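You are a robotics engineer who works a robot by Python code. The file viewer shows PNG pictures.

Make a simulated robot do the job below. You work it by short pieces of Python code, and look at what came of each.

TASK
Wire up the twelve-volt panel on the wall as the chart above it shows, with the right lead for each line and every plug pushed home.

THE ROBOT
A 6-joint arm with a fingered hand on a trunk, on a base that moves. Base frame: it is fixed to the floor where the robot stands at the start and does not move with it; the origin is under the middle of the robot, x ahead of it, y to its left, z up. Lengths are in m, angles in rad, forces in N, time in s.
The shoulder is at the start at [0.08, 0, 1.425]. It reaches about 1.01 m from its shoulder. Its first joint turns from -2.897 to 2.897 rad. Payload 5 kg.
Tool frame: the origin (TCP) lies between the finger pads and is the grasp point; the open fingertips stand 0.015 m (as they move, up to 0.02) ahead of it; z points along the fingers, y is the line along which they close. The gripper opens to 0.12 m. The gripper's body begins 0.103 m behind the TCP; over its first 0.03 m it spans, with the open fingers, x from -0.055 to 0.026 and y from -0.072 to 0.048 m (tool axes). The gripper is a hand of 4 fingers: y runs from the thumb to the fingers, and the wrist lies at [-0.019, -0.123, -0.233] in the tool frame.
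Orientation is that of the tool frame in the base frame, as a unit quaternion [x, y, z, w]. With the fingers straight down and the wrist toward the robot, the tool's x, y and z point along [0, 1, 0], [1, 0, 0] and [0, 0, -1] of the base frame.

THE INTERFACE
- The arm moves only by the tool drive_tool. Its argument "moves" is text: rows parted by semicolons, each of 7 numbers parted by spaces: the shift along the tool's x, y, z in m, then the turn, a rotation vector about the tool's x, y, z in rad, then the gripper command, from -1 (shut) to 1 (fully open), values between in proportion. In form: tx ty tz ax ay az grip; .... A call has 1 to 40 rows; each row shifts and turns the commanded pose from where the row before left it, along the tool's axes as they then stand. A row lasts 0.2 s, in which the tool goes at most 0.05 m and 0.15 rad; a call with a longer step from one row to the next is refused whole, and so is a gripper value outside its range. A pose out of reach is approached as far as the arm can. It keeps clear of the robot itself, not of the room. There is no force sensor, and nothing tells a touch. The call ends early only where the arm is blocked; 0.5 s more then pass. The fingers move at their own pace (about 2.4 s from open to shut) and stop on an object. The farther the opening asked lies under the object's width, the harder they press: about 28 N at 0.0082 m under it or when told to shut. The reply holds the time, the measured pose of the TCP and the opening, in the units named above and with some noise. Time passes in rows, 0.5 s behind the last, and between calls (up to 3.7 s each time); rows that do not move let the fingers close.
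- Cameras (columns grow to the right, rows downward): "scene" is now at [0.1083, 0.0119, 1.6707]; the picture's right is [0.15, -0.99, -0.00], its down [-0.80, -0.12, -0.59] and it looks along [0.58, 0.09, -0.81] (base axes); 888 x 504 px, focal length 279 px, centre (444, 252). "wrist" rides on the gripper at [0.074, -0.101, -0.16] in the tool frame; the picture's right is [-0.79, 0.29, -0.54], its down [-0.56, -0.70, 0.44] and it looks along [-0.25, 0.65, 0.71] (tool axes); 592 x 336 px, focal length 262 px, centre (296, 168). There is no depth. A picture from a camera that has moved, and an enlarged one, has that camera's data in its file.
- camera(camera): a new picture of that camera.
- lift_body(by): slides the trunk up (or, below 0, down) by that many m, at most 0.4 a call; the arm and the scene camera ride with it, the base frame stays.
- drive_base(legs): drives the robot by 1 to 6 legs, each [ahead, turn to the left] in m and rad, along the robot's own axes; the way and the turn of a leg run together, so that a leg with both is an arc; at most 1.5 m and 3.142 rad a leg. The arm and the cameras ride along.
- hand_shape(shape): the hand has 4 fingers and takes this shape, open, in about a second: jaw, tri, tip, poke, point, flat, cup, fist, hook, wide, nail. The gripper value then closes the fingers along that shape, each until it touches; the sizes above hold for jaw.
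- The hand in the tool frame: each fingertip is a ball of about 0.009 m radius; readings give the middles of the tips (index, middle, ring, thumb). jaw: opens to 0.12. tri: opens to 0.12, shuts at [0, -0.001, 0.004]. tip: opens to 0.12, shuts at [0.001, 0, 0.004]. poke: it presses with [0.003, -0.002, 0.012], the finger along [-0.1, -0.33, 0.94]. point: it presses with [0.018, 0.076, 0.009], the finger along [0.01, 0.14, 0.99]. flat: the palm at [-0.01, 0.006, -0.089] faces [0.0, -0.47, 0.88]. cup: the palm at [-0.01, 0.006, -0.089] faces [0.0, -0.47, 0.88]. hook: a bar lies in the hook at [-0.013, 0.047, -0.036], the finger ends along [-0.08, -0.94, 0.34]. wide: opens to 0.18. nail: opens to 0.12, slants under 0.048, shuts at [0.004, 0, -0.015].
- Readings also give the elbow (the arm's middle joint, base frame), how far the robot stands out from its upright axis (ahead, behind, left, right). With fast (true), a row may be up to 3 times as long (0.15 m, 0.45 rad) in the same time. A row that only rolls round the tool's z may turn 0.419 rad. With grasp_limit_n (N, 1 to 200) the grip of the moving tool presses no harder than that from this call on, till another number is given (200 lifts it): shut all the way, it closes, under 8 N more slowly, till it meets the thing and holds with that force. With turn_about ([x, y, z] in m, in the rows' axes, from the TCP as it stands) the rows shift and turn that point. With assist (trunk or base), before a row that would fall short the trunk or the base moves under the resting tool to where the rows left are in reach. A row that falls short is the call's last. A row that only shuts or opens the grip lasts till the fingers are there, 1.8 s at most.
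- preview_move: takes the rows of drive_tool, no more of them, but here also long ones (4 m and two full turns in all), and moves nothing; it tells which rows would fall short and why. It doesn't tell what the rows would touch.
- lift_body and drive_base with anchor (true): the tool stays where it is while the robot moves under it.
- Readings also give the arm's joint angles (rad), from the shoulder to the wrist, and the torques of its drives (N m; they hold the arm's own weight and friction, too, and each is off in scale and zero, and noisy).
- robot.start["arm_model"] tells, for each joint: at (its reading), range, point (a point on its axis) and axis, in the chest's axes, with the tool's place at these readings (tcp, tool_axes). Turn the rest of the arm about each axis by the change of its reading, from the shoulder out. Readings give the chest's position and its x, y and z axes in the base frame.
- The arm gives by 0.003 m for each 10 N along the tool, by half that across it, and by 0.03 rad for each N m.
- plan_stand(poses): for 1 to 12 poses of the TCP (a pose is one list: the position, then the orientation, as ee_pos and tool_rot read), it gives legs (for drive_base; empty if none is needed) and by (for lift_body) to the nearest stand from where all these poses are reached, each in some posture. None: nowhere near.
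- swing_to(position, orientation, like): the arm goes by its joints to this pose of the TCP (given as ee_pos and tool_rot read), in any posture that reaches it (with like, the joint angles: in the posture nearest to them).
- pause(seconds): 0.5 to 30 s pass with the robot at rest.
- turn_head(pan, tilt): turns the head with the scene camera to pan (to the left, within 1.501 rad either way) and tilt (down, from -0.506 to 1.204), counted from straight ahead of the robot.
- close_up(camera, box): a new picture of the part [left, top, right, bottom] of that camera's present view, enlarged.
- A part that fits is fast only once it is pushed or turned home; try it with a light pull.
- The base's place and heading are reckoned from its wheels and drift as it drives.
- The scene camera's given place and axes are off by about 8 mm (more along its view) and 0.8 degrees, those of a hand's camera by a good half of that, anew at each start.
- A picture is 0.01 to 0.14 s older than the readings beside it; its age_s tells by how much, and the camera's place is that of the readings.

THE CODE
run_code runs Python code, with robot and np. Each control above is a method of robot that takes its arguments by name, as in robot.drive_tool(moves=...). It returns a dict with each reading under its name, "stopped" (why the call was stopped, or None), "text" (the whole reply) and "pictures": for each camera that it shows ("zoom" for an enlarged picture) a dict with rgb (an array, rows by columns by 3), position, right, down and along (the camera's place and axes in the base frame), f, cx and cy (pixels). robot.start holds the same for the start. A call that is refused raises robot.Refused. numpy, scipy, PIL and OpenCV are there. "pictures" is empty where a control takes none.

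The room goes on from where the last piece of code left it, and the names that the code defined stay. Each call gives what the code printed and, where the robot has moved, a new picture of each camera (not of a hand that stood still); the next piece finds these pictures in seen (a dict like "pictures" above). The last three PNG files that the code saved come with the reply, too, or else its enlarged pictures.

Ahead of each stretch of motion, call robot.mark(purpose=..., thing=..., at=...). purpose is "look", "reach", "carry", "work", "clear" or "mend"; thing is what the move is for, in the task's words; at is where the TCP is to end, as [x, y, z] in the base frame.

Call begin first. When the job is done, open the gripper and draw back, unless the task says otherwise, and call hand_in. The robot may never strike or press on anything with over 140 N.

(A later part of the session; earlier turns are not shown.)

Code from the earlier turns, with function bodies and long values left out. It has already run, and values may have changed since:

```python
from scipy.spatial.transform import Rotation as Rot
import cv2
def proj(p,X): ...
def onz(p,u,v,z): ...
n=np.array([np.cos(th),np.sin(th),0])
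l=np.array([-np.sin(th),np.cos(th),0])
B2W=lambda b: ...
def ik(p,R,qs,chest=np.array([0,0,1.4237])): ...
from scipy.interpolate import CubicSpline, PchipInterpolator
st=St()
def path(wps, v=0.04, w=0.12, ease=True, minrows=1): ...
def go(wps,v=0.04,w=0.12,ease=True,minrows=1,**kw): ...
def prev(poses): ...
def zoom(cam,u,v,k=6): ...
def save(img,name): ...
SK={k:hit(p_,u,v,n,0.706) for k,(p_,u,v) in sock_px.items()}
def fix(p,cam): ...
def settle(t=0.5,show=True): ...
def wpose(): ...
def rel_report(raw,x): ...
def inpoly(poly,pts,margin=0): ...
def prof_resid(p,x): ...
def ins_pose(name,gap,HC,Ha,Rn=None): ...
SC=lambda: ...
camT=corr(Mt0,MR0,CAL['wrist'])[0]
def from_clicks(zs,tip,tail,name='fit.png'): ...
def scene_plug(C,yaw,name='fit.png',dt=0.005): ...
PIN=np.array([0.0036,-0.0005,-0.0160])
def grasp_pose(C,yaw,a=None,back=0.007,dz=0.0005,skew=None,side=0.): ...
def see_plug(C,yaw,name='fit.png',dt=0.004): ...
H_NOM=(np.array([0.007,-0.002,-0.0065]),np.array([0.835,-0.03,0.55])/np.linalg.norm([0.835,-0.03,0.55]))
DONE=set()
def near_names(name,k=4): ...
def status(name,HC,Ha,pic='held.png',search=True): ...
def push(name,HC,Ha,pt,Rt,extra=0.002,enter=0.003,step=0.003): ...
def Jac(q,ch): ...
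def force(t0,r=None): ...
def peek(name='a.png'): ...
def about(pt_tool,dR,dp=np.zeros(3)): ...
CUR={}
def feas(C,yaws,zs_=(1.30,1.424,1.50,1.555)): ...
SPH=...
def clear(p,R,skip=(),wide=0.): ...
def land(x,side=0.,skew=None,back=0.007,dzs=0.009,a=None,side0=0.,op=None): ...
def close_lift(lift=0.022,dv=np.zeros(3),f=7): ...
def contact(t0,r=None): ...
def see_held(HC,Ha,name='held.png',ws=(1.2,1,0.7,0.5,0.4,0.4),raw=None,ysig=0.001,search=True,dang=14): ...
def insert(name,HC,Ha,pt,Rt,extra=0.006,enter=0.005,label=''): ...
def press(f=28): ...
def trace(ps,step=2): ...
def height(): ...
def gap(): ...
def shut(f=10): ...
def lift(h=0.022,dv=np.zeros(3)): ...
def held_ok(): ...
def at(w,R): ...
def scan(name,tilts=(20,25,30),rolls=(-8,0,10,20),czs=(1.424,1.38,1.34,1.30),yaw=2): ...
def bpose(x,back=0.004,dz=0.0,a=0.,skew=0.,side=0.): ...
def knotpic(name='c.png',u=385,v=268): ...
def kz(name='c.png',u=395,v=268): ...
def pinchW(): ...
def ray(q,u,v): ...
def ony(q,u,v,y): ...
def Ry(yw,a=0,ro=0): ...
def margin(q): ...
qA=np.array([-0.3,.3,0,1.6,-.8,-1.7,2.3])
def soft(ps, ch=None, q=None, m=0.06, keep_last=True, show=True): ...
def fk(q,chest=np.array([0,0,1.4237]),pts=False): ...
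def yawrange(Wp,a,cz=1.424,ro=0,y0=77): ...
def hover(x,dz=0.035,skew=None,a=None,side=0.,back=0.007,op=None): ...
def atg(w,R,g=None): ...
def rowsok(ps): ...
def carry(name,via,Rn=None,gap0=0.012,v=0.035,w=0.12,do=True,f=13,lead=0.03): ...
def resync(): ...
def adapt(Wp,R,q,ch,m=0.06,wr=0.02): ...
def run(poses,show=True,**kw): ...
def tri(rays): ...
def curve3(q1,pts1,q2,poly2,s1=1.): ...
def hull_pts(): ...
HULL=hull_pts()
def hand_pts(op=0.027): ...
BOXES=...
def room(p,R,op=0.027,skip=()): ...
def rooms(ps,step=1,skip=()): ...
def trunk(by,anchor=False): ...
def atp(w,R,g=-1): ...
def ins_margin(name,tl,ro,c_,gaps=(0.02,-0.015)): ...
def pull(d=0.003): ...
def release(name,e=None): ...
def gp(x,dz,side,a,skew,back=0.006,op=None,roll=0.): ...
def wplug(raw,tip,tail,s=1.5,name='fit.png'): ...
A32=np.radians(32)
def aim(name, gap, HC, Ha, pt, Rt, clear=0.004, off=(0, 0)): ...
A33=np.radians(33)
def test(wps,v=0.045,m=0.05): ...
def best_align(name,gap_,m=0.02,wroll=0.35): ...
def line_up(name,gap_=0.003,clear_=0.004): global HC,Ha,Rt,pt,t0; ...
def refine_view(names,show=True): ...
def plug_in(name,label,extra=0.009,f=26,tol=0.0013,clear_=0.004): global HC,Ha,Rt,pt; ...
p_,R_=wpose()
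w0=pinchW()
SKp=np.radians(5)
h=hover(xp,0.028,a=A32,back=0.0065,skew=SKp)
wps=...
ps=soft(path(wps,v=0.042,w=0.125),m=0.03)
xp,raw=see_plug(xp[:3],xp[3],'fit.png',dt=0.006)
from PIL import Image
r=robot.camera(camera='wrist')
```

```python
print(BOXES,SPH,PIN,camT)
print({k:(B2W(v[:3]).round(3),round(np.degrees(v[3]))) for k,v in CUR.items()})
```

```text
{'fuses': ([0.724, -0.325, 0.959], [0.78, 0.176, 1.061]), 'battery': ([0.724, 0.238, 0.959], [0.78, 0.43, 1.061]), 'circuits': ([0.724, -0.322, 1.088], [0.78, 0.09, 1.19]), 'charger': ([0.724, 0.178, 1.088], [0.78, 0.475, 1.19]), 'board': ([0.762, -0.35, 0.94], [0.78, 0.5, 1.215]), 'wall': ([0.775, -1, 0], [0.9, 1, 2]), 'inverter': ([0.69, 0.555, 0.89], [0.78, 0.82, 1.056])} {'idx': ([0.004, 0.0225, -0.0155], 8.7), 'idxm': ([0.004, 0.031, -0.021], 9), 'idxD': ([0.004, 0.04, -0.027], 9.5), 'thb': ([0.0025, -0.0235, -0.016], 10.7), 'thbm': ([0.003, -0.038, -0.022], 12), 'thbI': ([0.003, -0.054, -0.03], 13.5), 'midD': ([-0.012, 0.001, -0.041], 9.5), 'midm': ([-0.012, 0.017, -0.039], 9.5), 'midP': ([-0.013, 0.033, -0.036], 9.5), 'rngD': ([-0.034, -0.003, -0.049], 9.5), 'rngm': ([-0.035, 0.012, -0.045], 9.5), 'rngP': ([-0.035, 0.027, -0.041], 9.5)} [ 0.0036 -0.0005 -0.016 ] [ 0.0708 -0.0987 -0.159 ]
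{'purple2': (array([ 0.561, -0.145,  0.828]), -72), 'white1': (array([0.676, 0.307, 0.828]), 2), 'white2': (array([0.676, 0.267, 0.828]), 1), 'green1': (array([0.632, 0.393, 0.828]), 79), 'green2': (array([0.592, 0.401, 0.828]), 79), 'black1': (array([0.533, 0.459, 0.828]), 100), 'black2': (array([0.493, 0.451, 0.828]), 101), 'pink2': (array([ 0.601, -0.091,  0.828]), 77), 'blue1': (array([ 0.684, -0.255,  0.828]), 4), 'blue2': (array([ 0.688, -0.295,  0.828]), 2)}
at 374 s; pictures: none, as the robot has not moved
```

```python
pg=gp(xp,0,0,A33,SKp,back=0.0065)
robot.mark(purpose='reach',thing='second plug of the pink lead',at=pg[0].round(3).tolist())
go([gp(xp,0.012,0,A33,SKp,back=0.0065),pg],v=0.009,ease=False)
h=height()
if h<4:
    ok=shut(10)
    print(ok)
    HC,Ha=see_held(*H_NOM,'held.png')
```

```text
t 375.3 W [ 0.6012 -0.0941  0.8161] err mm [ 2.  -0.3  3.4] rot err [-0.     -0.0032  0.004 ] open 0.0284 q [ 0.35  0.13  0.    1.44  0.74 -1.14 -0.33] chestz 1.4372
pinch height over plug axis 3.4 [-2.11, 15.85, -1.91, 11.25, 0.5, 0.38, -0.29]
shut 1.7 s, tips apart 27.3
True
W [ 0.5946 -0.0906  0.8287] yaw 85.4 pit -0.8 n [(53, 24)] med 0.16 sd [0.4 0.2 0.7] [0.8 1.2] dr -0.06
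HC [ 8.8 -4.7 -9.7] tilt 33.7 skew -3.7 pin [28.1 -6.2  3.2] ym -3.9 s -8.1 cam clear 26
at 377 s; pictures: scene, wrist, held.png
```

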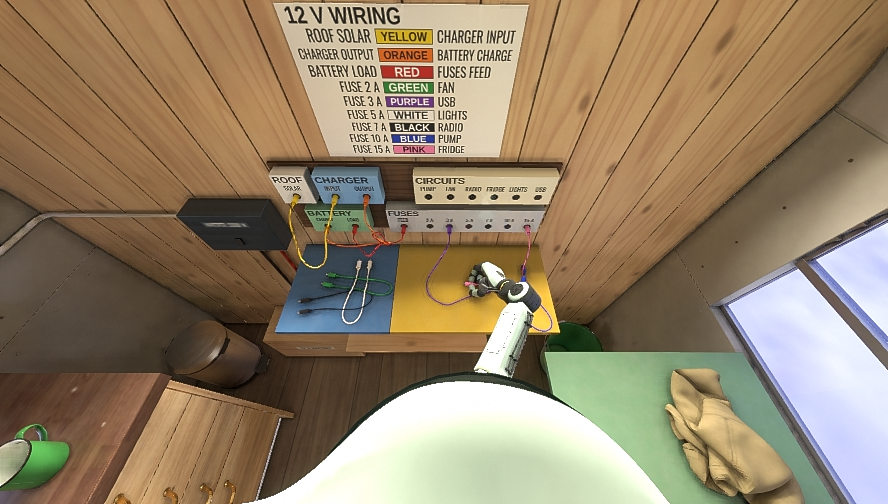

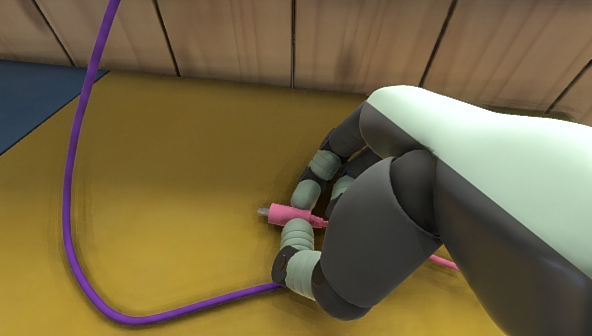

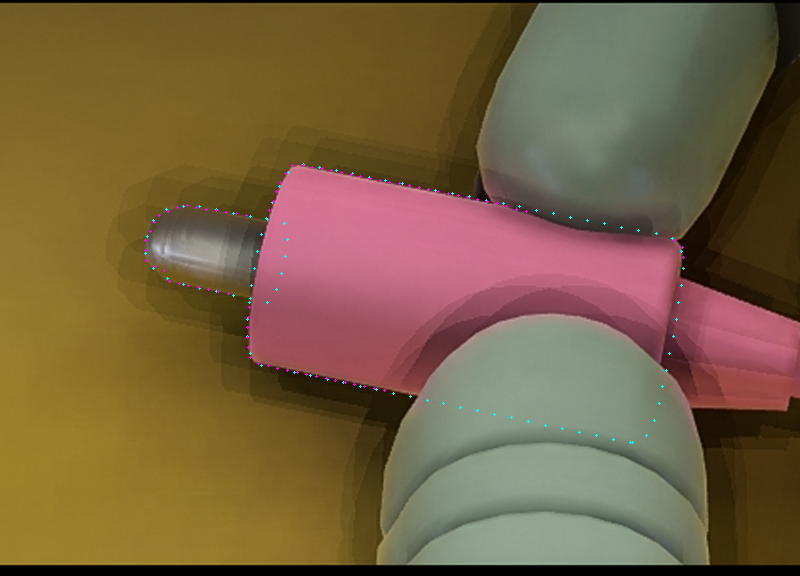

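```python
w0=pinchW();print(w0)
via=[atg(w0+[0,0,0.025],st.R),atg((0.575,-0.105,0.93),Ry(58,32)),atg((0.60,-0.135,1.05),Ry(18,32,-3))]
ps=carry('FRIDGE',via,Rn=Ry(0,32,-6),gap0=0.014,lead=0.02,v=0.03,do=False)
rooms(ps);print(len(ps));print(prev(ps)[:300])
c_=np.array(st.r['chest position'])
for tl in (24,28,32): print(tl,[ins_margin('FRIDGE',tl,ro,c_) for ro in (0,-5,-10,-15)])
```

```text
[ 0.5978 -0.0993  0.8281]
lean [0, 0, 0, 0, 0, 0, 0, 0, 0, 0, 0, 0, 0, 0, 0, 0, 0] max dq [0.05 0.09 0.   0.13 0.13 0.08 0.16] end q [-0.17  0.39  0.    1.91 -0.78 -1.68  1.48]
clearances (mm,row) {}
17
every row is in reach
fingertips at the last pose, as now bent (base frame): [[0.698, -0.056, 1.121], [0.656, -0.043, 1.149], [0.633, -0.042, 1.143], [0.692, -0.03, 1.118]]
24 [0.15, 0.2, 0.24, 0.29]
28 [0.21, 0.25, 0.3, 0.35]
32 [0.27, 0.31, 0.36, 0.41]
at 377 s; pictures: scene, wrist
```

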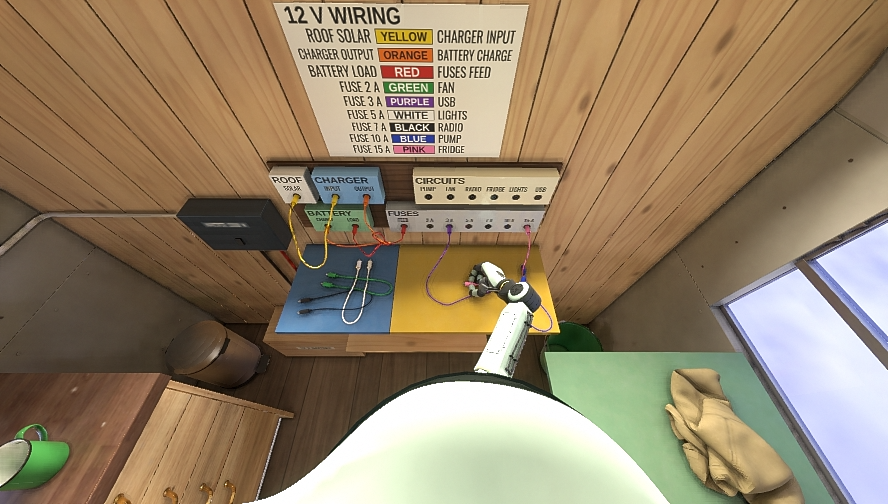

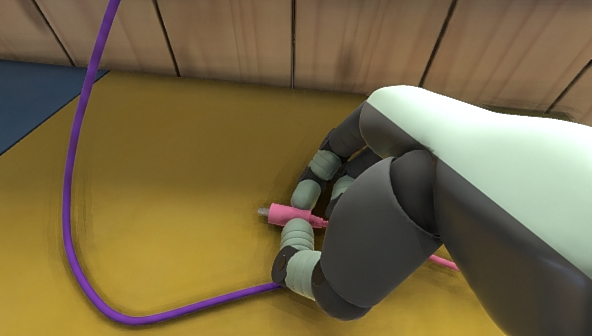

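```python
robot.mark(purpose='carry',thing='second plug of the pink lead to FRIDGE',at=ps[-1][0].round(3).tolist())
run(ps,grasp_limit_n=14);settle(0.5,False);print(gap())
HC,Ha,pt,Rt=status('FRIDGE',HC,Ha)
zs=zoom('scene',510,260,3);save(cv2.resize(zs['rgb'],None,fx=1.5,fy=1.5,interpolation=cv2.INTER_CUBIC),'s.png')
```

```text
t 380.9 W [ 0.6864 -0.1541  1.1021] err mm [ 1.9 -0.5 -1.3] rot err [-0.0027 -0.0002 -0.0005] open 0.0041 q [-0.17  0.39  0.    1.91 -0.78 -1.67  1.48] chestz 1.4375
0.0259
sockets [('FRIDGE', np.float64(0.5)), ('LIGHTS', np.float64(-0.6)), ('RADIO', np.float64(0.8)), ('USB', np.float64(0.5)), ('7A', np.float64(1.5))] shift [-0.9  0.4 -0.9] vs cmd [-0.8 -1.4 -0.1]
W [ 0.6875 -0.1495  1.1152] yaw 1.0 pit 5.0 n [(53, 26)] med 0.34 sd [0.2 0.5 0.6] [0.9 1.1] dr -0.19
HC [ 8.5 -4.7 -8.2] tilt 28.7 skew -4.1 pin [28.8 -6.4  2.9] ym -4.7 s -8.3 cam clear 12
PIN vs FRIDGE fwd/left/up mm [-14.4  -1.2   0.5] yaw 1.0 pitch 5.0
at 382 s; pictures: scene, wrist, held.png, s.png
```

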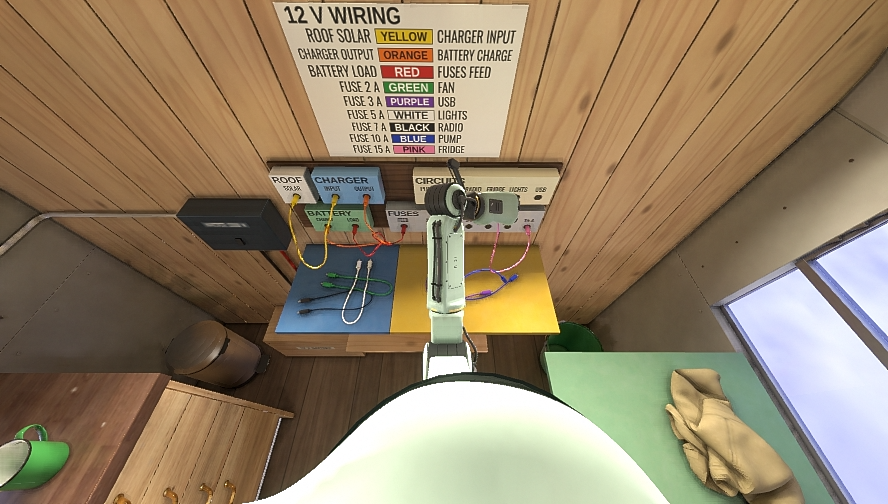

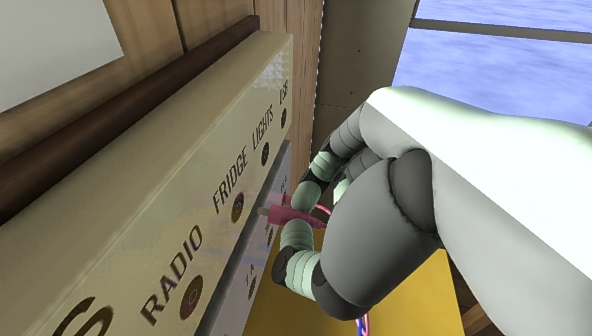

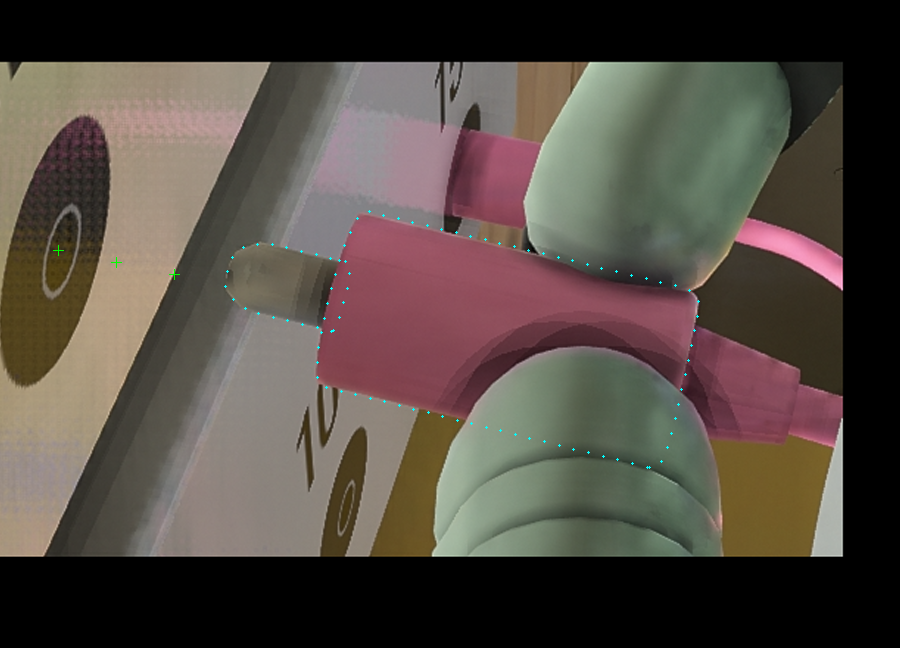

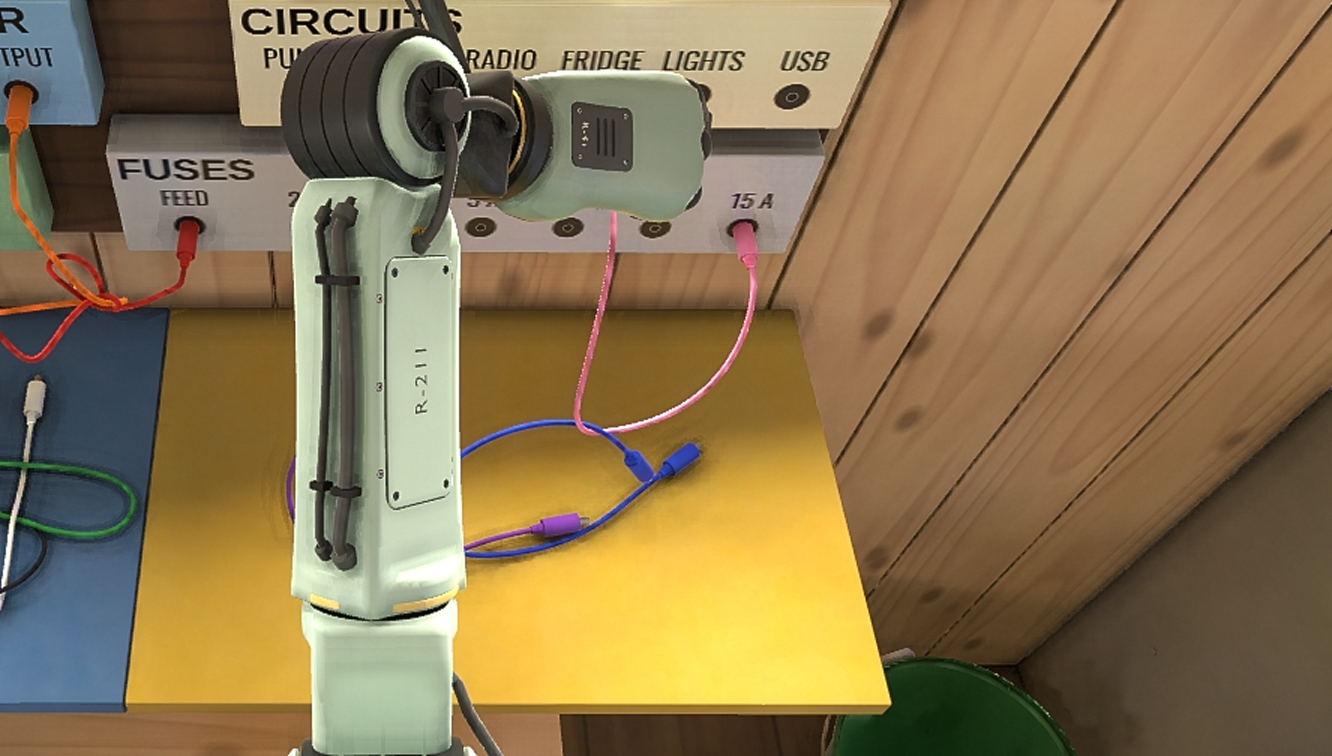

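```python
ok=plug_in('FRIDGE','pink');print(ok)
```

```text
left over misalignment 0.0 deg
sockets [('FRIDGE', np.float64(-0.2)), ('LIGHTS', np.float64(-1.2)), ('RADIO', np.float64(0.4)), ('USB', np.float64(0.1)), ('7A', np.float64(0.4))] shift [-1.1 -0.5 -0.6] vs cmd [-1.  -0.3  0.8]
W [ 0.6988 -0.1463  1.1172] yaw -0.2 pit 0.4 n [(52, 26)] med 0.35 sd [0.2 0.5 0.6] [0.9 1.1] dr -0.18
HC [ 8.4 -4.6 -8. ] tilt 28.3 skew -3.8 pin [28.9 -6.2  3. ] ym -4.7 s -8.3 cam clear 11
PIN vs FRIDGE fwd/left/up mm [-3.1  0.9  1. ] yaw -0.2 pitch 0.4
left over misalignment 0.0 deg
sockets [('FRIDGE', np.float64(-0.7)), ('LIGHTS', np.float64(-2.1)), ('RADIO', np.float64(0.0)), ('USB', np.float64(-2.1)), ('7A', np.float64(-1.0))] shift [-1.2 -0.5  0.7] vs cmd [-1.2 -0.3  0.3]
W [ 0.6986 -0.1472  1.1143] yaw 1.4 pit -0.2 n [(52, 26)] med 0.37 sd [0.2 0.5 0.6] [0.9 1.2] dr -0.16
HC [ 8.  -4.6 -8. ] tilt 28.3 skew -5.4 pin [28.4 -6.8  3. ] ym -4.4 s -8.0 cam clear 9
PIN vs FRIDGE fwd/left/up mm [-3.5  0.5 -0.8] yaw 1.4 pitch -0.2
entered [ 3.6  0.6 -0.2] [-0.3  0.8  2. ]
W [ 0.7071 -0.1486  1.1161] yaw 2.0 pit -0.5 n [(39, 22)] med 0.42 sd [0.4 0.9 1.2] [1.4 1.8] dr -0.21
HC [ 8.7 -4.3 -7.1] tilt 28.6 skew -6.1 pin [29.  -6.8  4. ] ym -3.8 s -9.0 cam clear 9
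pin now [ 5.  -0.8  0.8] angle 2.0
pressed [12.6  1.1  2.6] [-6.5 -0.8  1.9] [0.0062, 0.0091, -0.0129] [-0.0003, -0.0151, -0.0166]
True
at 387 s; pictures: scene, wrist, held.png, b.png, a.png
```

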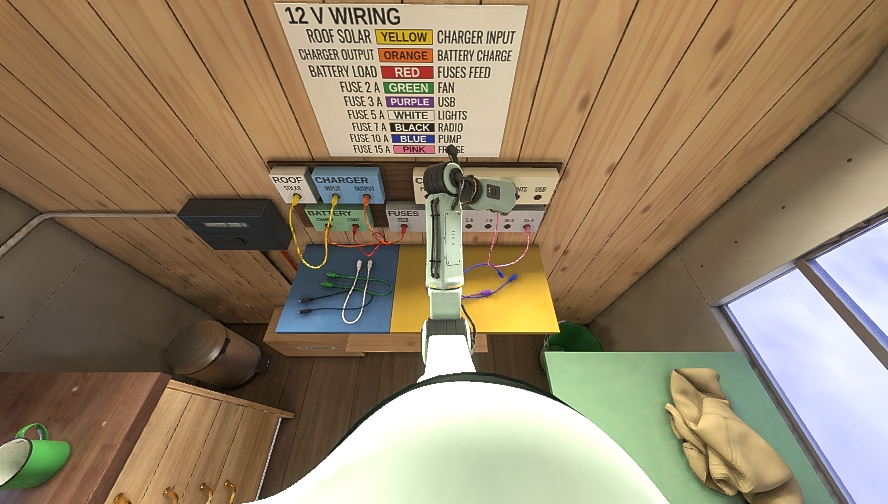

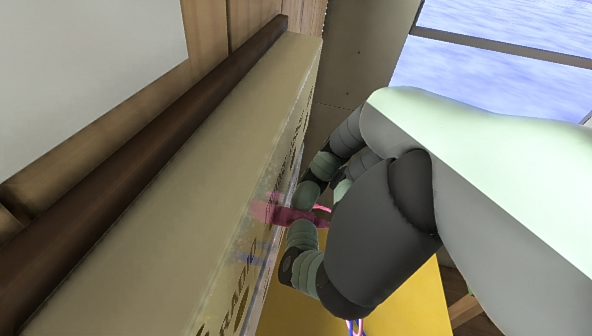

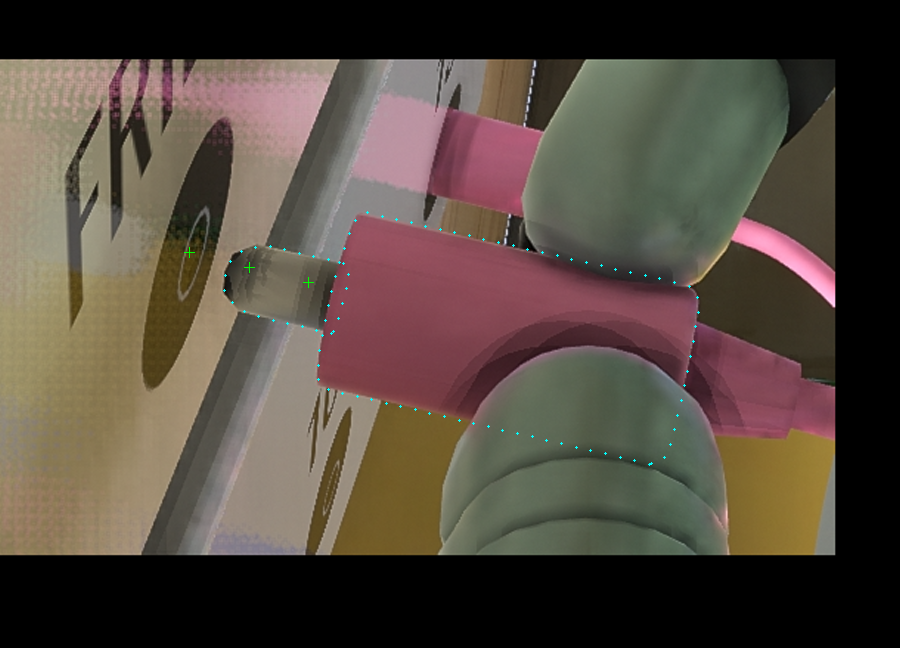

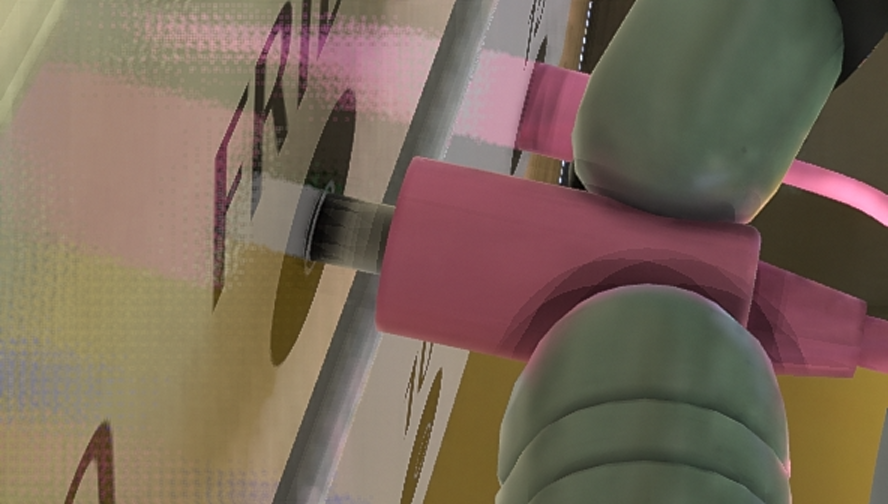

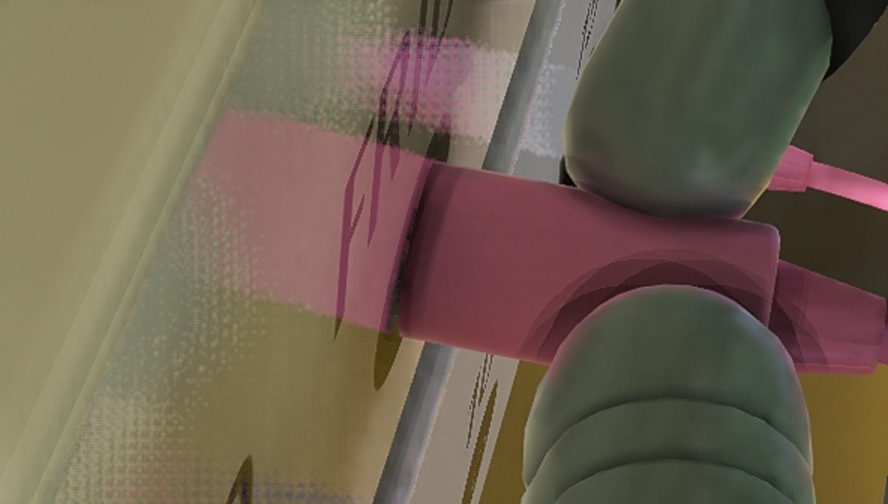

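```python
pull(0.0035)
```

```text
pull [-4.5 -0.6  1.8] [2.2 0.5 0. ]
at 388 s; pictures: scene, wrist, b.png
```

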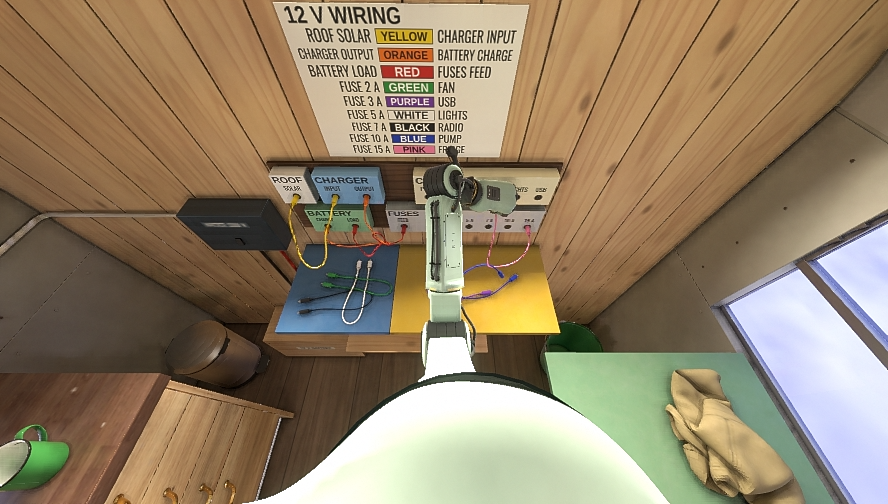

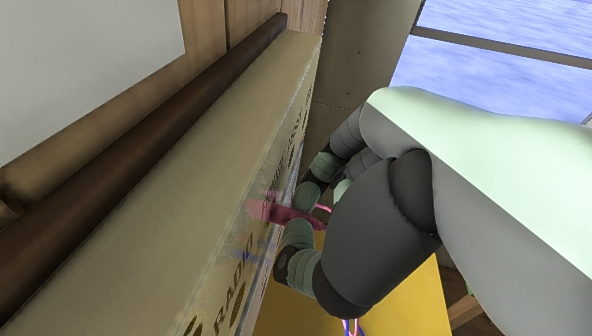

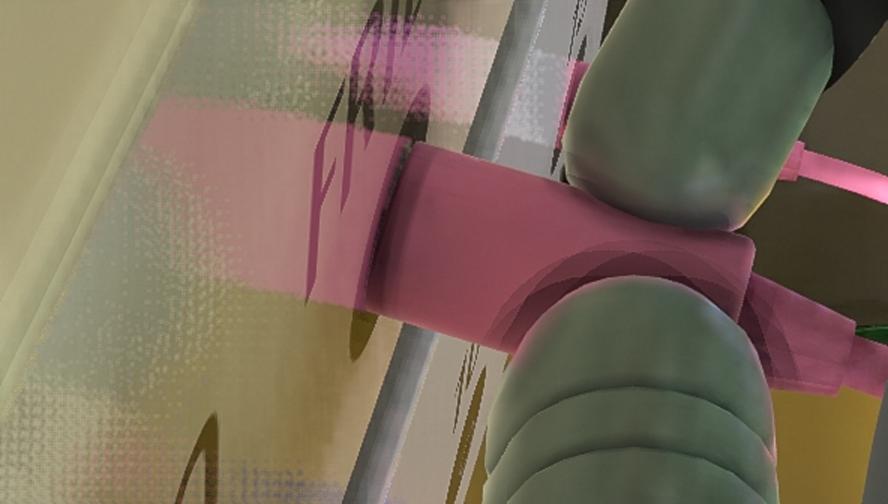

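```python
DONE.add('FRIDGE');release('FRIDGE')
go([atg(pinchW()+[-0.022,0,0.028],st.R)],v=0.02,ease=False)
zs=zoom('scene',490,275,6);save(cv2.resize(zs['rgb'],None,fx=1.5,fy=1.5,interpolation=cv2.INTER_CUBIC),'s.png')
zs2=zoom('scene',460,265,3);save(cv2.resize(zs2['rgb'],None,fx=1.5,fy=1.5,interpolation=cv2.INTER_CUBIC),'s2.png')
zw=zoom('wrist',350,280,3);save(cv2.resize(zw['rgb'],None,fx=1.5,fy=1.5,interpolation=cv2.INTER_CUBIC),'w.png')
```

```text
t 391.8 W [ 0.6871 -0.153   1.1347] err mm [ 0.3 -0.2  1.5] rot err [-0.0024 -0.0024  0.0001] open 0.0276 q [-0.18  0.49  0.    1.88 -0.82 -1.8   1.37] chestz 1.4385
at 392 s; pictures: scene, wrist, s.png, s2.png, w.png
```

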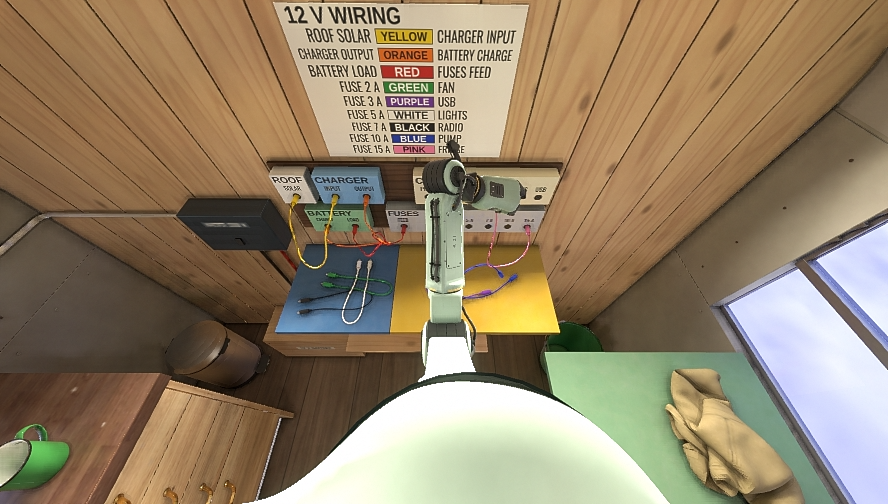

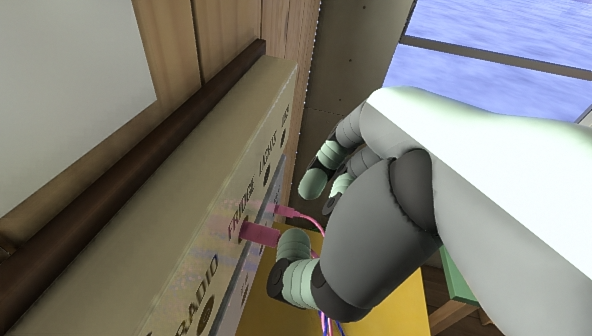

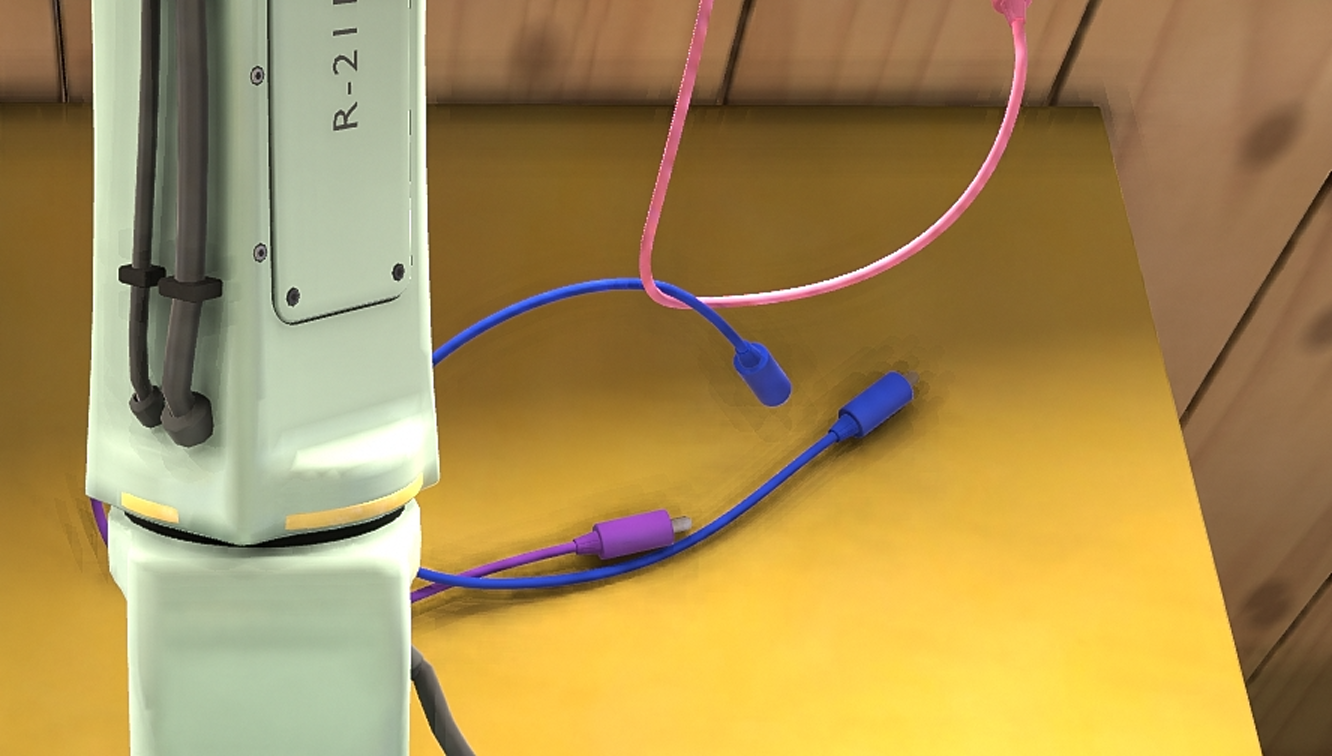

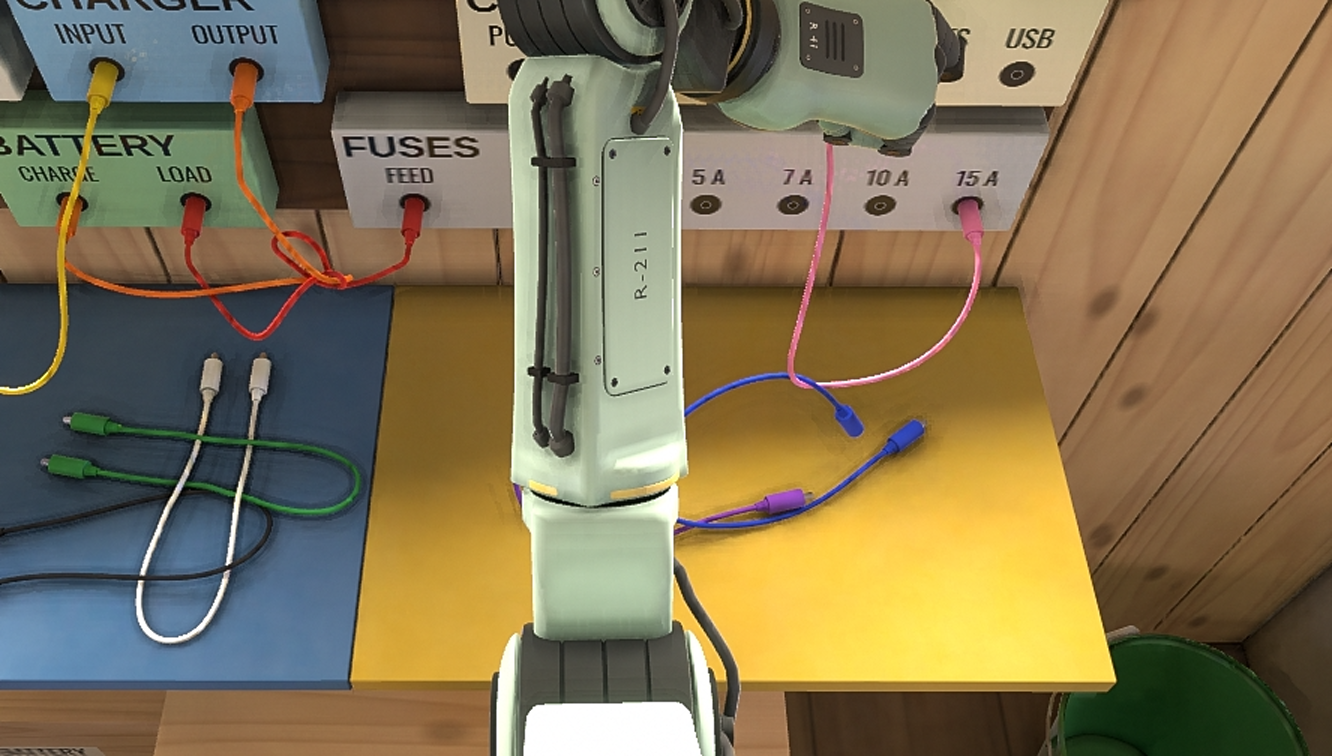

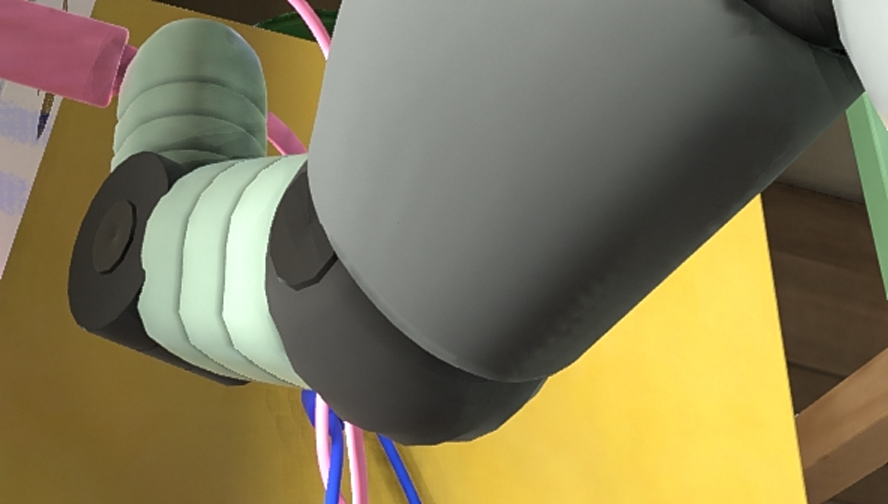

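```python
xb1=from_clicks(zs,(917/1.5,377/1.5),(835/1.5,435/1.5),'fit.png')
xpu=from_clicks(zs,(691/1.5,524/1.5),(577/1.5,546/1.5),None)
zw2=zoom('wrist',330,315,6);save(cv2.resize(zw2['rgb'],None,fx=2,fy=2,interpolation=cv2.INTER_CUBIC),'w.png')
qs=fix(zs,'scene');qw=fix(zw2,'wrist')
for nm,(u,v) in dict(blue2=(763,375),blue2tail=(743,347),cross=(700,300),leg=(648,285),leg2=(665,170),leg3=(705,5),r1=(870,270),r2=(980,180),r3=(1020,40),arc=(540,298),arc2=(436,360)).items():
    print(nm,[(B2W(onz(qs,u/1.5,v/1.5,z)).round(3).tolist(),(np.array(proj(qw,onz(qs,u/1.5,v/1.5,z)))*2).round().tolist()) for z in (0.84,0.87,0.90,0.93)])
```

```text
W [ 0.6219 -0.2483  0.8281] yaw -52.0 pit -0.0 n [(55, 10)] med 0.10 sd [0.3 0.3 0. ] [1.  0.1] dr -0.03
W [ 0.5646 -0.1477  0.8281] yaw -76.8 pit -0.0 n [(56, 14)] med 0.20 sd [0.2 0.3 0. ] [1.  0.1] dr 0.08
blue2 [([0.628, -0.203, 0.84], [419.0, 400.0]), ([0.61, -0.195, 0.87], [591.0, 416.0]), ([0.592, -0.188, 0.9], [787.0, 434.0]), ([0.574, -0.181, 0.93], [1014.0, 455.0])]
blue2tail [([0.641, -0.196, 0.84], [319.0, 424.0]), ([0.623, -0.189, 0.87], [489.0, 441.0]), ([0.604, -0.182, 0.9], [684.0, 460.0]), ([0.585, -0.175, 0.93], [909.0, 482.0])]
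cross [([0.663, -0.182, 0.84], [136.0, 496.0]), ([0.644, -0.175, 0.87], [305.0, 516.0]), ([0.624, -0.168, 0.9], [498.0, 538.0]), ([0.605, -0.162, 0.93], [722.0, 564.0])]
leg [([0.67, -0.161, 0.84], [48.0, 651.0]), ([0.65, -0.156, 0.87], [219.0, 676.0]), ([0.631, -0.15, 0.9], [417.0, 705.0]), ([0.611, -0.144, 0.93], [647.0, 739.0])]
leg2 [([0.727, -0.174, 0.84], [-349.0, 426.0]), ([0.705, -0.167, 0.87], [-195.0, 444.0]), ([0.684, -0.161, 0.9], [-18.0, 464.0]), ([0.662, -0.155, 0.93], [186.0, 487.0])]
leg3 [([0.816, -0.2, 0.84], [-895.0, 56.0]), ([0.791, -0.193, 0.87], [-766.0, 61.0]), ([0.766, -0.185, 0.9], [-619.0, 68.0]), ([0.741, -0.178, 0.93], [-449.0, 75.0])]
r1 [([0.678, -0.252, 0.84], [145.0, -39.0]), ([0.658, -0.243, 0.87], [294.0, -36.0]), ([0.638, -0.233, 0.9], [464.0, -33.0]), ([0.618, -0.224, 0.93], [659.0, -29.0])]
r2 [([0.723, -0.304, 0.84], [-54.0, -417.0]), ([0.701, -0.293, 0.87], [78.0, -424.0]), ([0.679, -0.282, 0.9], [227.0, -432.0]), ([0.658, -0.271, 0.93], [398.0, -441.0])]
r3 [([0.797, -0.334, 0.84], [-428.0, -679.0]), ([0.773, -0.322, 0.87], [-312.0, -691.0]), ([0.748, -0.309, 0.9], [-181.0, -706.0]), ([0.724, -0.297, 0.93], [-31.0, -722.0])]
arc [([0.664, -0.118, 0.84], [10.0, 1084.0]), ([0.644, -0.113, 0.87], [196.0, 1126.0]), ([0.625, -0.109, 0.9], [412.0, 1175.0]), ([0.605, -0.105, 0.93], [664.0, 1232.0])]
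arc2 [([0.635, -0.075, 0.84], [174.0, 1653.0]), ([0.616, -0.072, 0.87], [387.0, 1722.0]), ([0.598, -0.069, 0.9], [634.0, 1801.0]), ([0.579, -0.067, 0.93], [926.0, 1895.0])]
at 392 s; pictures: fit.png, w.png
```

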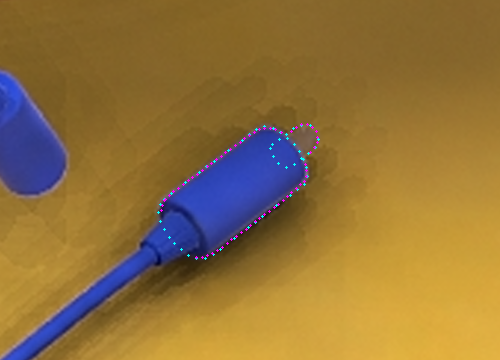

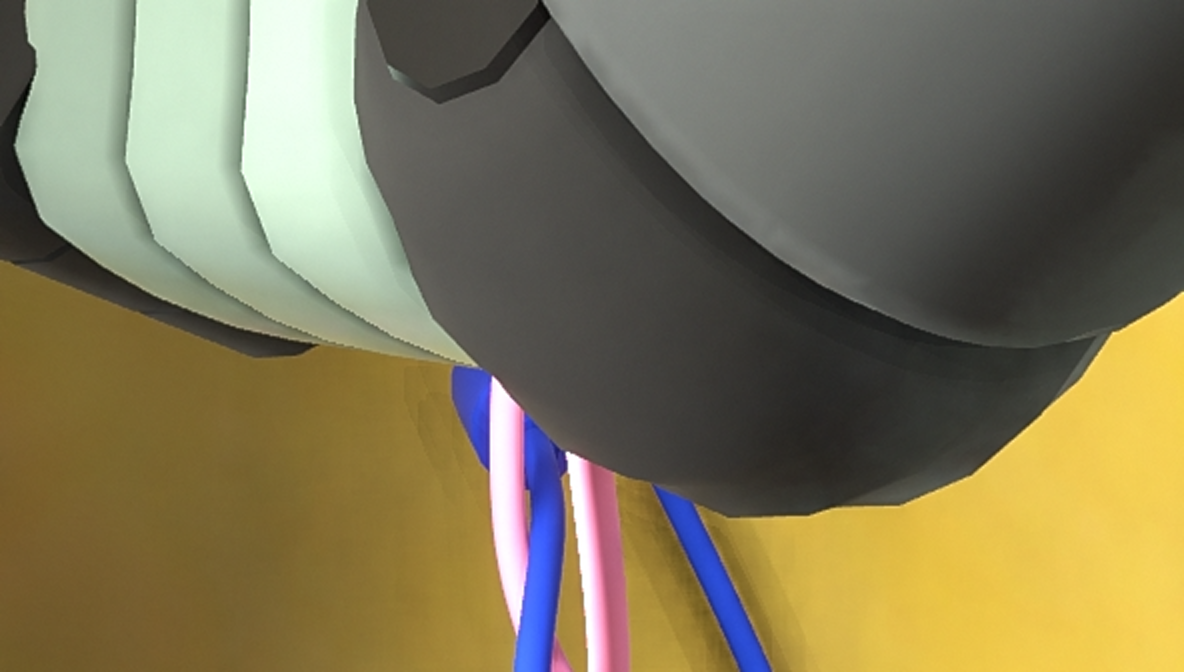

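```python
def dens(P,d=0.005):
    P=np.array(P,float);s=np.r_[0,np.cumsum(np.linalg.norm(np.diff(P,axis=0),axis=1))];return PchipInterpolator(s,P)(np.arange(0,s[-1],d))
CAB={'pinkleg':dens([(0.686,-0.148,1.116),(0.63,-0.147,1.08),(0.605,-0.146,1.0),(0.612,-0.144,0.93)]),
 'pinkbot':dens([(0.612,-0.144,0.93),(0.622,-0.167,0.902),(0.635,-0.23,0.90),(0.645,-0.268,0.95),(0.686,-0.275,0.985)]),
 'blue2':dens([(0.621,-0.167,0.907),(0.62,-0.188,0.875),(0.62,-0.205,0.84)])}
def cabclear(p,R,op=0.027):
    H=hand_pts(op);X=np.array([B2W(p+R@h[:3]) for h in H]);out={}
    for k,C in CAB.items():
        d=np.linalg.norm(X[:,None]-C[None],axis=2)-H[:,3:4]-0.0023;out[k]=int(round(d.min()*1000))
    out['tab']=int(round(((X[:,2]-H[:,3]).min()-0.821)*1000))
    return out
print(len(HULL),np.array(HULL).min(0),np.array(HULL).max(0))
c_=np.array(st.r['chest position']);qn=np.array(st.r['joint angles'])
def reachok(p,R,q0=None):
    best=None
    for q in ([qn,qA,np.array([0.35,0.13,0,1.44,0.74,-1.14,-0.33])] if q0 is None else [q0]):
        q_,e=ik(p,R,q,c_)
        if e<1e-3 and (best is None or margin(q_)>margin(best)): best=q_
    return None if best is None else round(float(margin(best)),2)
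wb=B2W(xb1[:3]);f_=np.array([np.cos(xb1[3]),np.sin(xb1[3]),0])
for back in (0.0065,0.04):
  for yw in (-50,-35,-20,-5,110,125):
    for tl in ((33,) if yw<50 else (0,25)):
      for ro in ((0,) if yw<50 else (0,-20)):
        p,R,g=atg(wb-f_*back,Ry(yw,tl,ro));print(back,yw,tl,ro,cabclear(p,R),room(p,R),reachok(p,R))
```

```text
252 [-0.058 -0.11  -0.2    0.   ] [ 0.028   0.052  -0.0755  0.    ]
0.0065 -50 33 0 {'pinkleg': 2, 'pinkbot': 20, 'blue2': 14, 'tab': -4} {'fuses': 23, '3A': 20} 0.38
0.0065 -35 33 0 {'pinkleg': 4, 'pinkbot': 6, 'blue2': 5, 'tab': -4} {} 0.58
0.0065 -20 33 0 {'pinkleg': -1, 'pinkbot': 0, 'blue2': -2, 'tab': -4} {} 0.77
0.0065 -5 33 0 {'pinkleg': -9, 'pinkbot': 15, 'blue2': -5, 'tab': -4} {} 0.99
0.0065 110 0 0 {'pinkleg': 69, 'pinkbot': 1, 'blue2': 28, 'tab': -4} {} 0.77
0.0065 110 0 -20 {'pinkleg': 69, 'pinkbot': -5, 'blue2': 26, 'tab': -12} {} 0.91
0.0065 110 25 0 {'pinkleg': 106, 'pinkbot': 2, 'blue2': 28, 'tab': -4} {} 0.62
0.0065 110 25 -20 {'pinkleg': 100, 'pinkbot': 5, 'blue2': 25, 'tab': -13} {} 0.45
0.0065 125 0 0 {'pinkleg': 59, 'pinkbot': 3, 'blue2': 21, 'tab': -4} {} 0.66
0.0065 125 0 -20 {'pinkleg': 66, 'pinkbot': -8, 'blue2': 19, 'tab': -12} {} 0.72
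0.0065 125 25 0 {'pinkleg': 94, 'pinkbot': 6, 'blue2': 22, 'tab': -4} {} None
0.0065 125 25 -20 {'pinkleg': 93, 'pinkbot': 3, 'blue2': 20, 'tab': -13} {} None
0.04 -50 33 0 {'pinkleg': 25, 'pinkbot': 14, 'blue2': 3, 'tab': -4} {} 0.37
0.04 -35 33 0 {'pinkleg': 13, 'pinkbot': 7, 'blue2': 6, 'tab': -4} {} 0.52
0.04 -20 33 0 {'pinkleg': 18, 'pinkbot': 17, 'blue2': 10, 'tab': -4} {} 0.72
0.04 -5 33 0 {'pinkleg': 24, 'pinkbot': 30, 'blue2': 15, 'tab': -4} {} 0.94
0.04 110 0 0 {'pinkleg': 37, 'pinkbot': -1, 'blue2': 0, 'tab': -4} {} 0.74
0.04 110 0 -20 {'pinkleg': 42, 'pinkbot': -6, 'blue2': -7, 'tab': -12} {} 0.9
0.04 110 25 0 {'pinkleg': 75, 'pinkbot': 0, 'blue2': 1, 'tab': -4} {} 0.57
0.04 110 25 -20 {'pinkleg': 70, 'pinkbot': -7, 'blue2': -5, 'tab': -13} {} 0.63
0.04 125 0 0 {'pinkleg': 27, 'pinkbot': 2, 'blue2': 0, 'tab': -4} {} 0.62
0.04 125 0 -20 {'pinkleg': 41, 'pinkbot': -3, 'blue2': -8, 'tab': -12} {} 0.69
0.04 125 25 0 {'pinkleg': 63, 'pinkbot': 6, 'blue2': 0, 'tab': -4} {} 0.52
0.04 125 25 -20 {'pinkleg': 64, 'pinkbot': -8, 'blue2': -9, 'tab': -13} {} None
at 392 s; pictures: none, as the robot has not moved
```

```python
wc=wb-f_*0.036;print(wc)
Rb=Ry(-20,31)
ps=soft(path([atg((0.60,-0.165,1.155),Ry(-4,30)),atg((0.535,-0.19,1.05),Ry(-12,30)),atg((0.54,-0.2,0.92),Ry(-20,31)),atg(wc+[-0.018,0.004,0.028],Rb)],v=0.04))
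rooms(ps)
for i,(p,R,g) in enumerate(ps): print(i,B2W(p+R@PIN).round(3),cabclear(p,R))
print(prev(ps)[:100])
```

```text
[ 0.5998 -0.2199  0.8281]
lean [0, 0, 0, 0, 0, 0, 0, 0, 0, 0, 0, 0, 0] max dq [0.04 0.1  0.   0.12 0.05 0.08 0.11] end q [-0.05  0.1   0.    1.56 -0.77 -1.38  2.04]
clearances (mm,row) {}
0 [ 0.665 -0.153  1.152] {'pinkleg': 29, 'pinkbot': 188, 'blue2': 236, 'tab': 317}
1 [ 0.634 -0.158  1.154] {'pinkleg': 43, 'pinkbot': 192, 'blue2': 235, 'tab': 321}
2 [ 0.602 -0.165  1.155] {'pinkleg': 60, 'pinkbot': 199, 'blue2': 236, 'tab': 323}
3 [ 0.576 -0.172  1.142] {'pinkleg': 67, 'pinkbot': 197, 'blue2': 226, 'tab': 310}
4 [ 0.552 -0.18   1.109] {'pinkleg': 67, 'pinkbot': 175, 'blue2': 199, 'tab': 277}
5 [ 0.537 -0.187  1.069] {'pinkleg': 64, 'pinkbot': 144, 'blue2': 167, 'tab': 236}
6 [ 0.535 -0.192  1.033] {'pinkleg': 55, 'pinkbot': 115, 'blue2': 137, 'tab': 201}
7 [ 0.536 -0.194  0.996] {'pinkleg': 47, 'pinkbot': 86, 'blue2': 106, 'tab': 164}
8 [ 0.537 -0.197  0.958] {'pinkleg': 44, 'pinkbot': 61, 'blue2': 80, 'tab': 126}
9 [ 0.54  -0.2    0.922] {'pinkleg': 43, 'pinkbot': 46, 'blue2': 60, 'tab': 90}
10 [ 0.552 -0.206  0.891] {'pinkleg': 41, 'pinkbot': 39, 'blue2': 44, 'tab': 59}
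11 [ 0.571 -0.212  0.867] {'pinkleg': 25, 'pinkbot': 27, 'blue2': 27, 'tab': 35}
12 [ 0.582 -0.216  0.856] {'pinkleg': 17, 'pinkbot': 19, 'blue2': 18, 'tab': 24}
every row is in reach
fingertips at the last pose, as now bent (base frame): [[0.605, -0.148, 0.856]
at 392 s; pictures: scene, wrist
```

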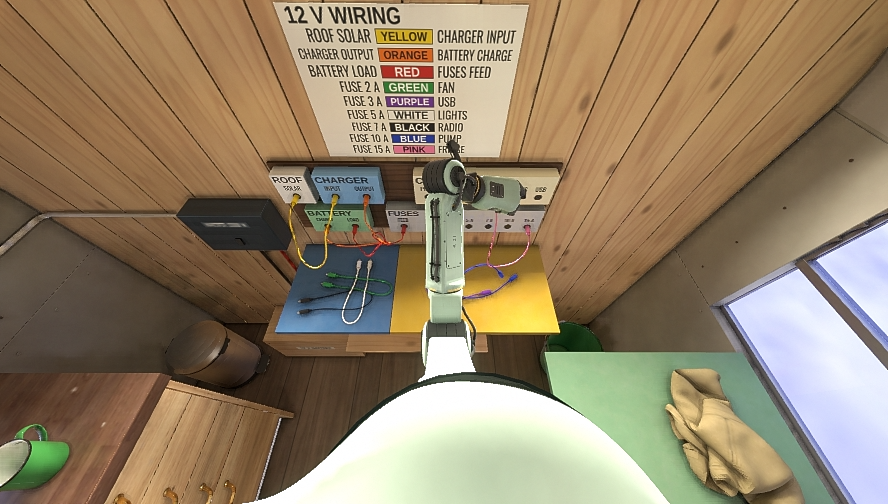

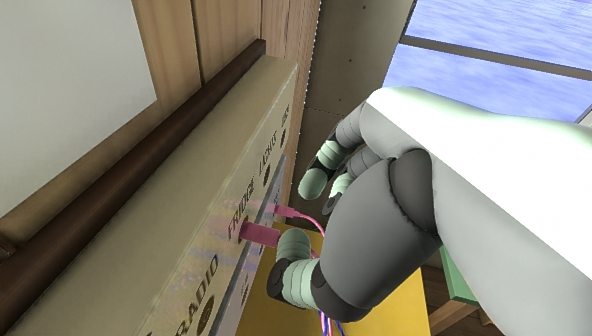

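```python
robot.mark(purpose='reach',thing='blue lead, just behind its first plug',at=atg(wc,Rb)[0].round(3).tolist())
run(ps);settle(0.5,False)
def Z15(z,name,s=1.5): save(cv2.resize(z['rgb'],None,fx=s,fy=s,interpolation=cv2.INTER_CUBIC),name)
zs=zoom('scene',470,275,4);Z15(zs,'s.png')
raw=robot.camera(camera='wrist')['pictures']['wrist'];Z15(raw,'w.png',2)
xw,raw2=see_plug(xb1[:3],xb1[3],'fit.png')
```

```text
t 394.8 W [ 0.5881 -0.2163  0.8413] err mm [1.6 1.8 0.8] rot err [-0.0014 -0.0037  0.0039] open 0.0276 q [-0.05  0.1   0.    1.56 -0.77 -1.38  2.04] chestz 1.4385
W [ 0.6229 -0.2499  0.8281] yaw -52.5 pit -0.0 n [(85, 16)] med 0.09 sd [0.1 0.1 0. ] [0.3 0.1] dr -0.07
at 395 s; pictures: scene, wrist, s.png, w.png, fit.png
```

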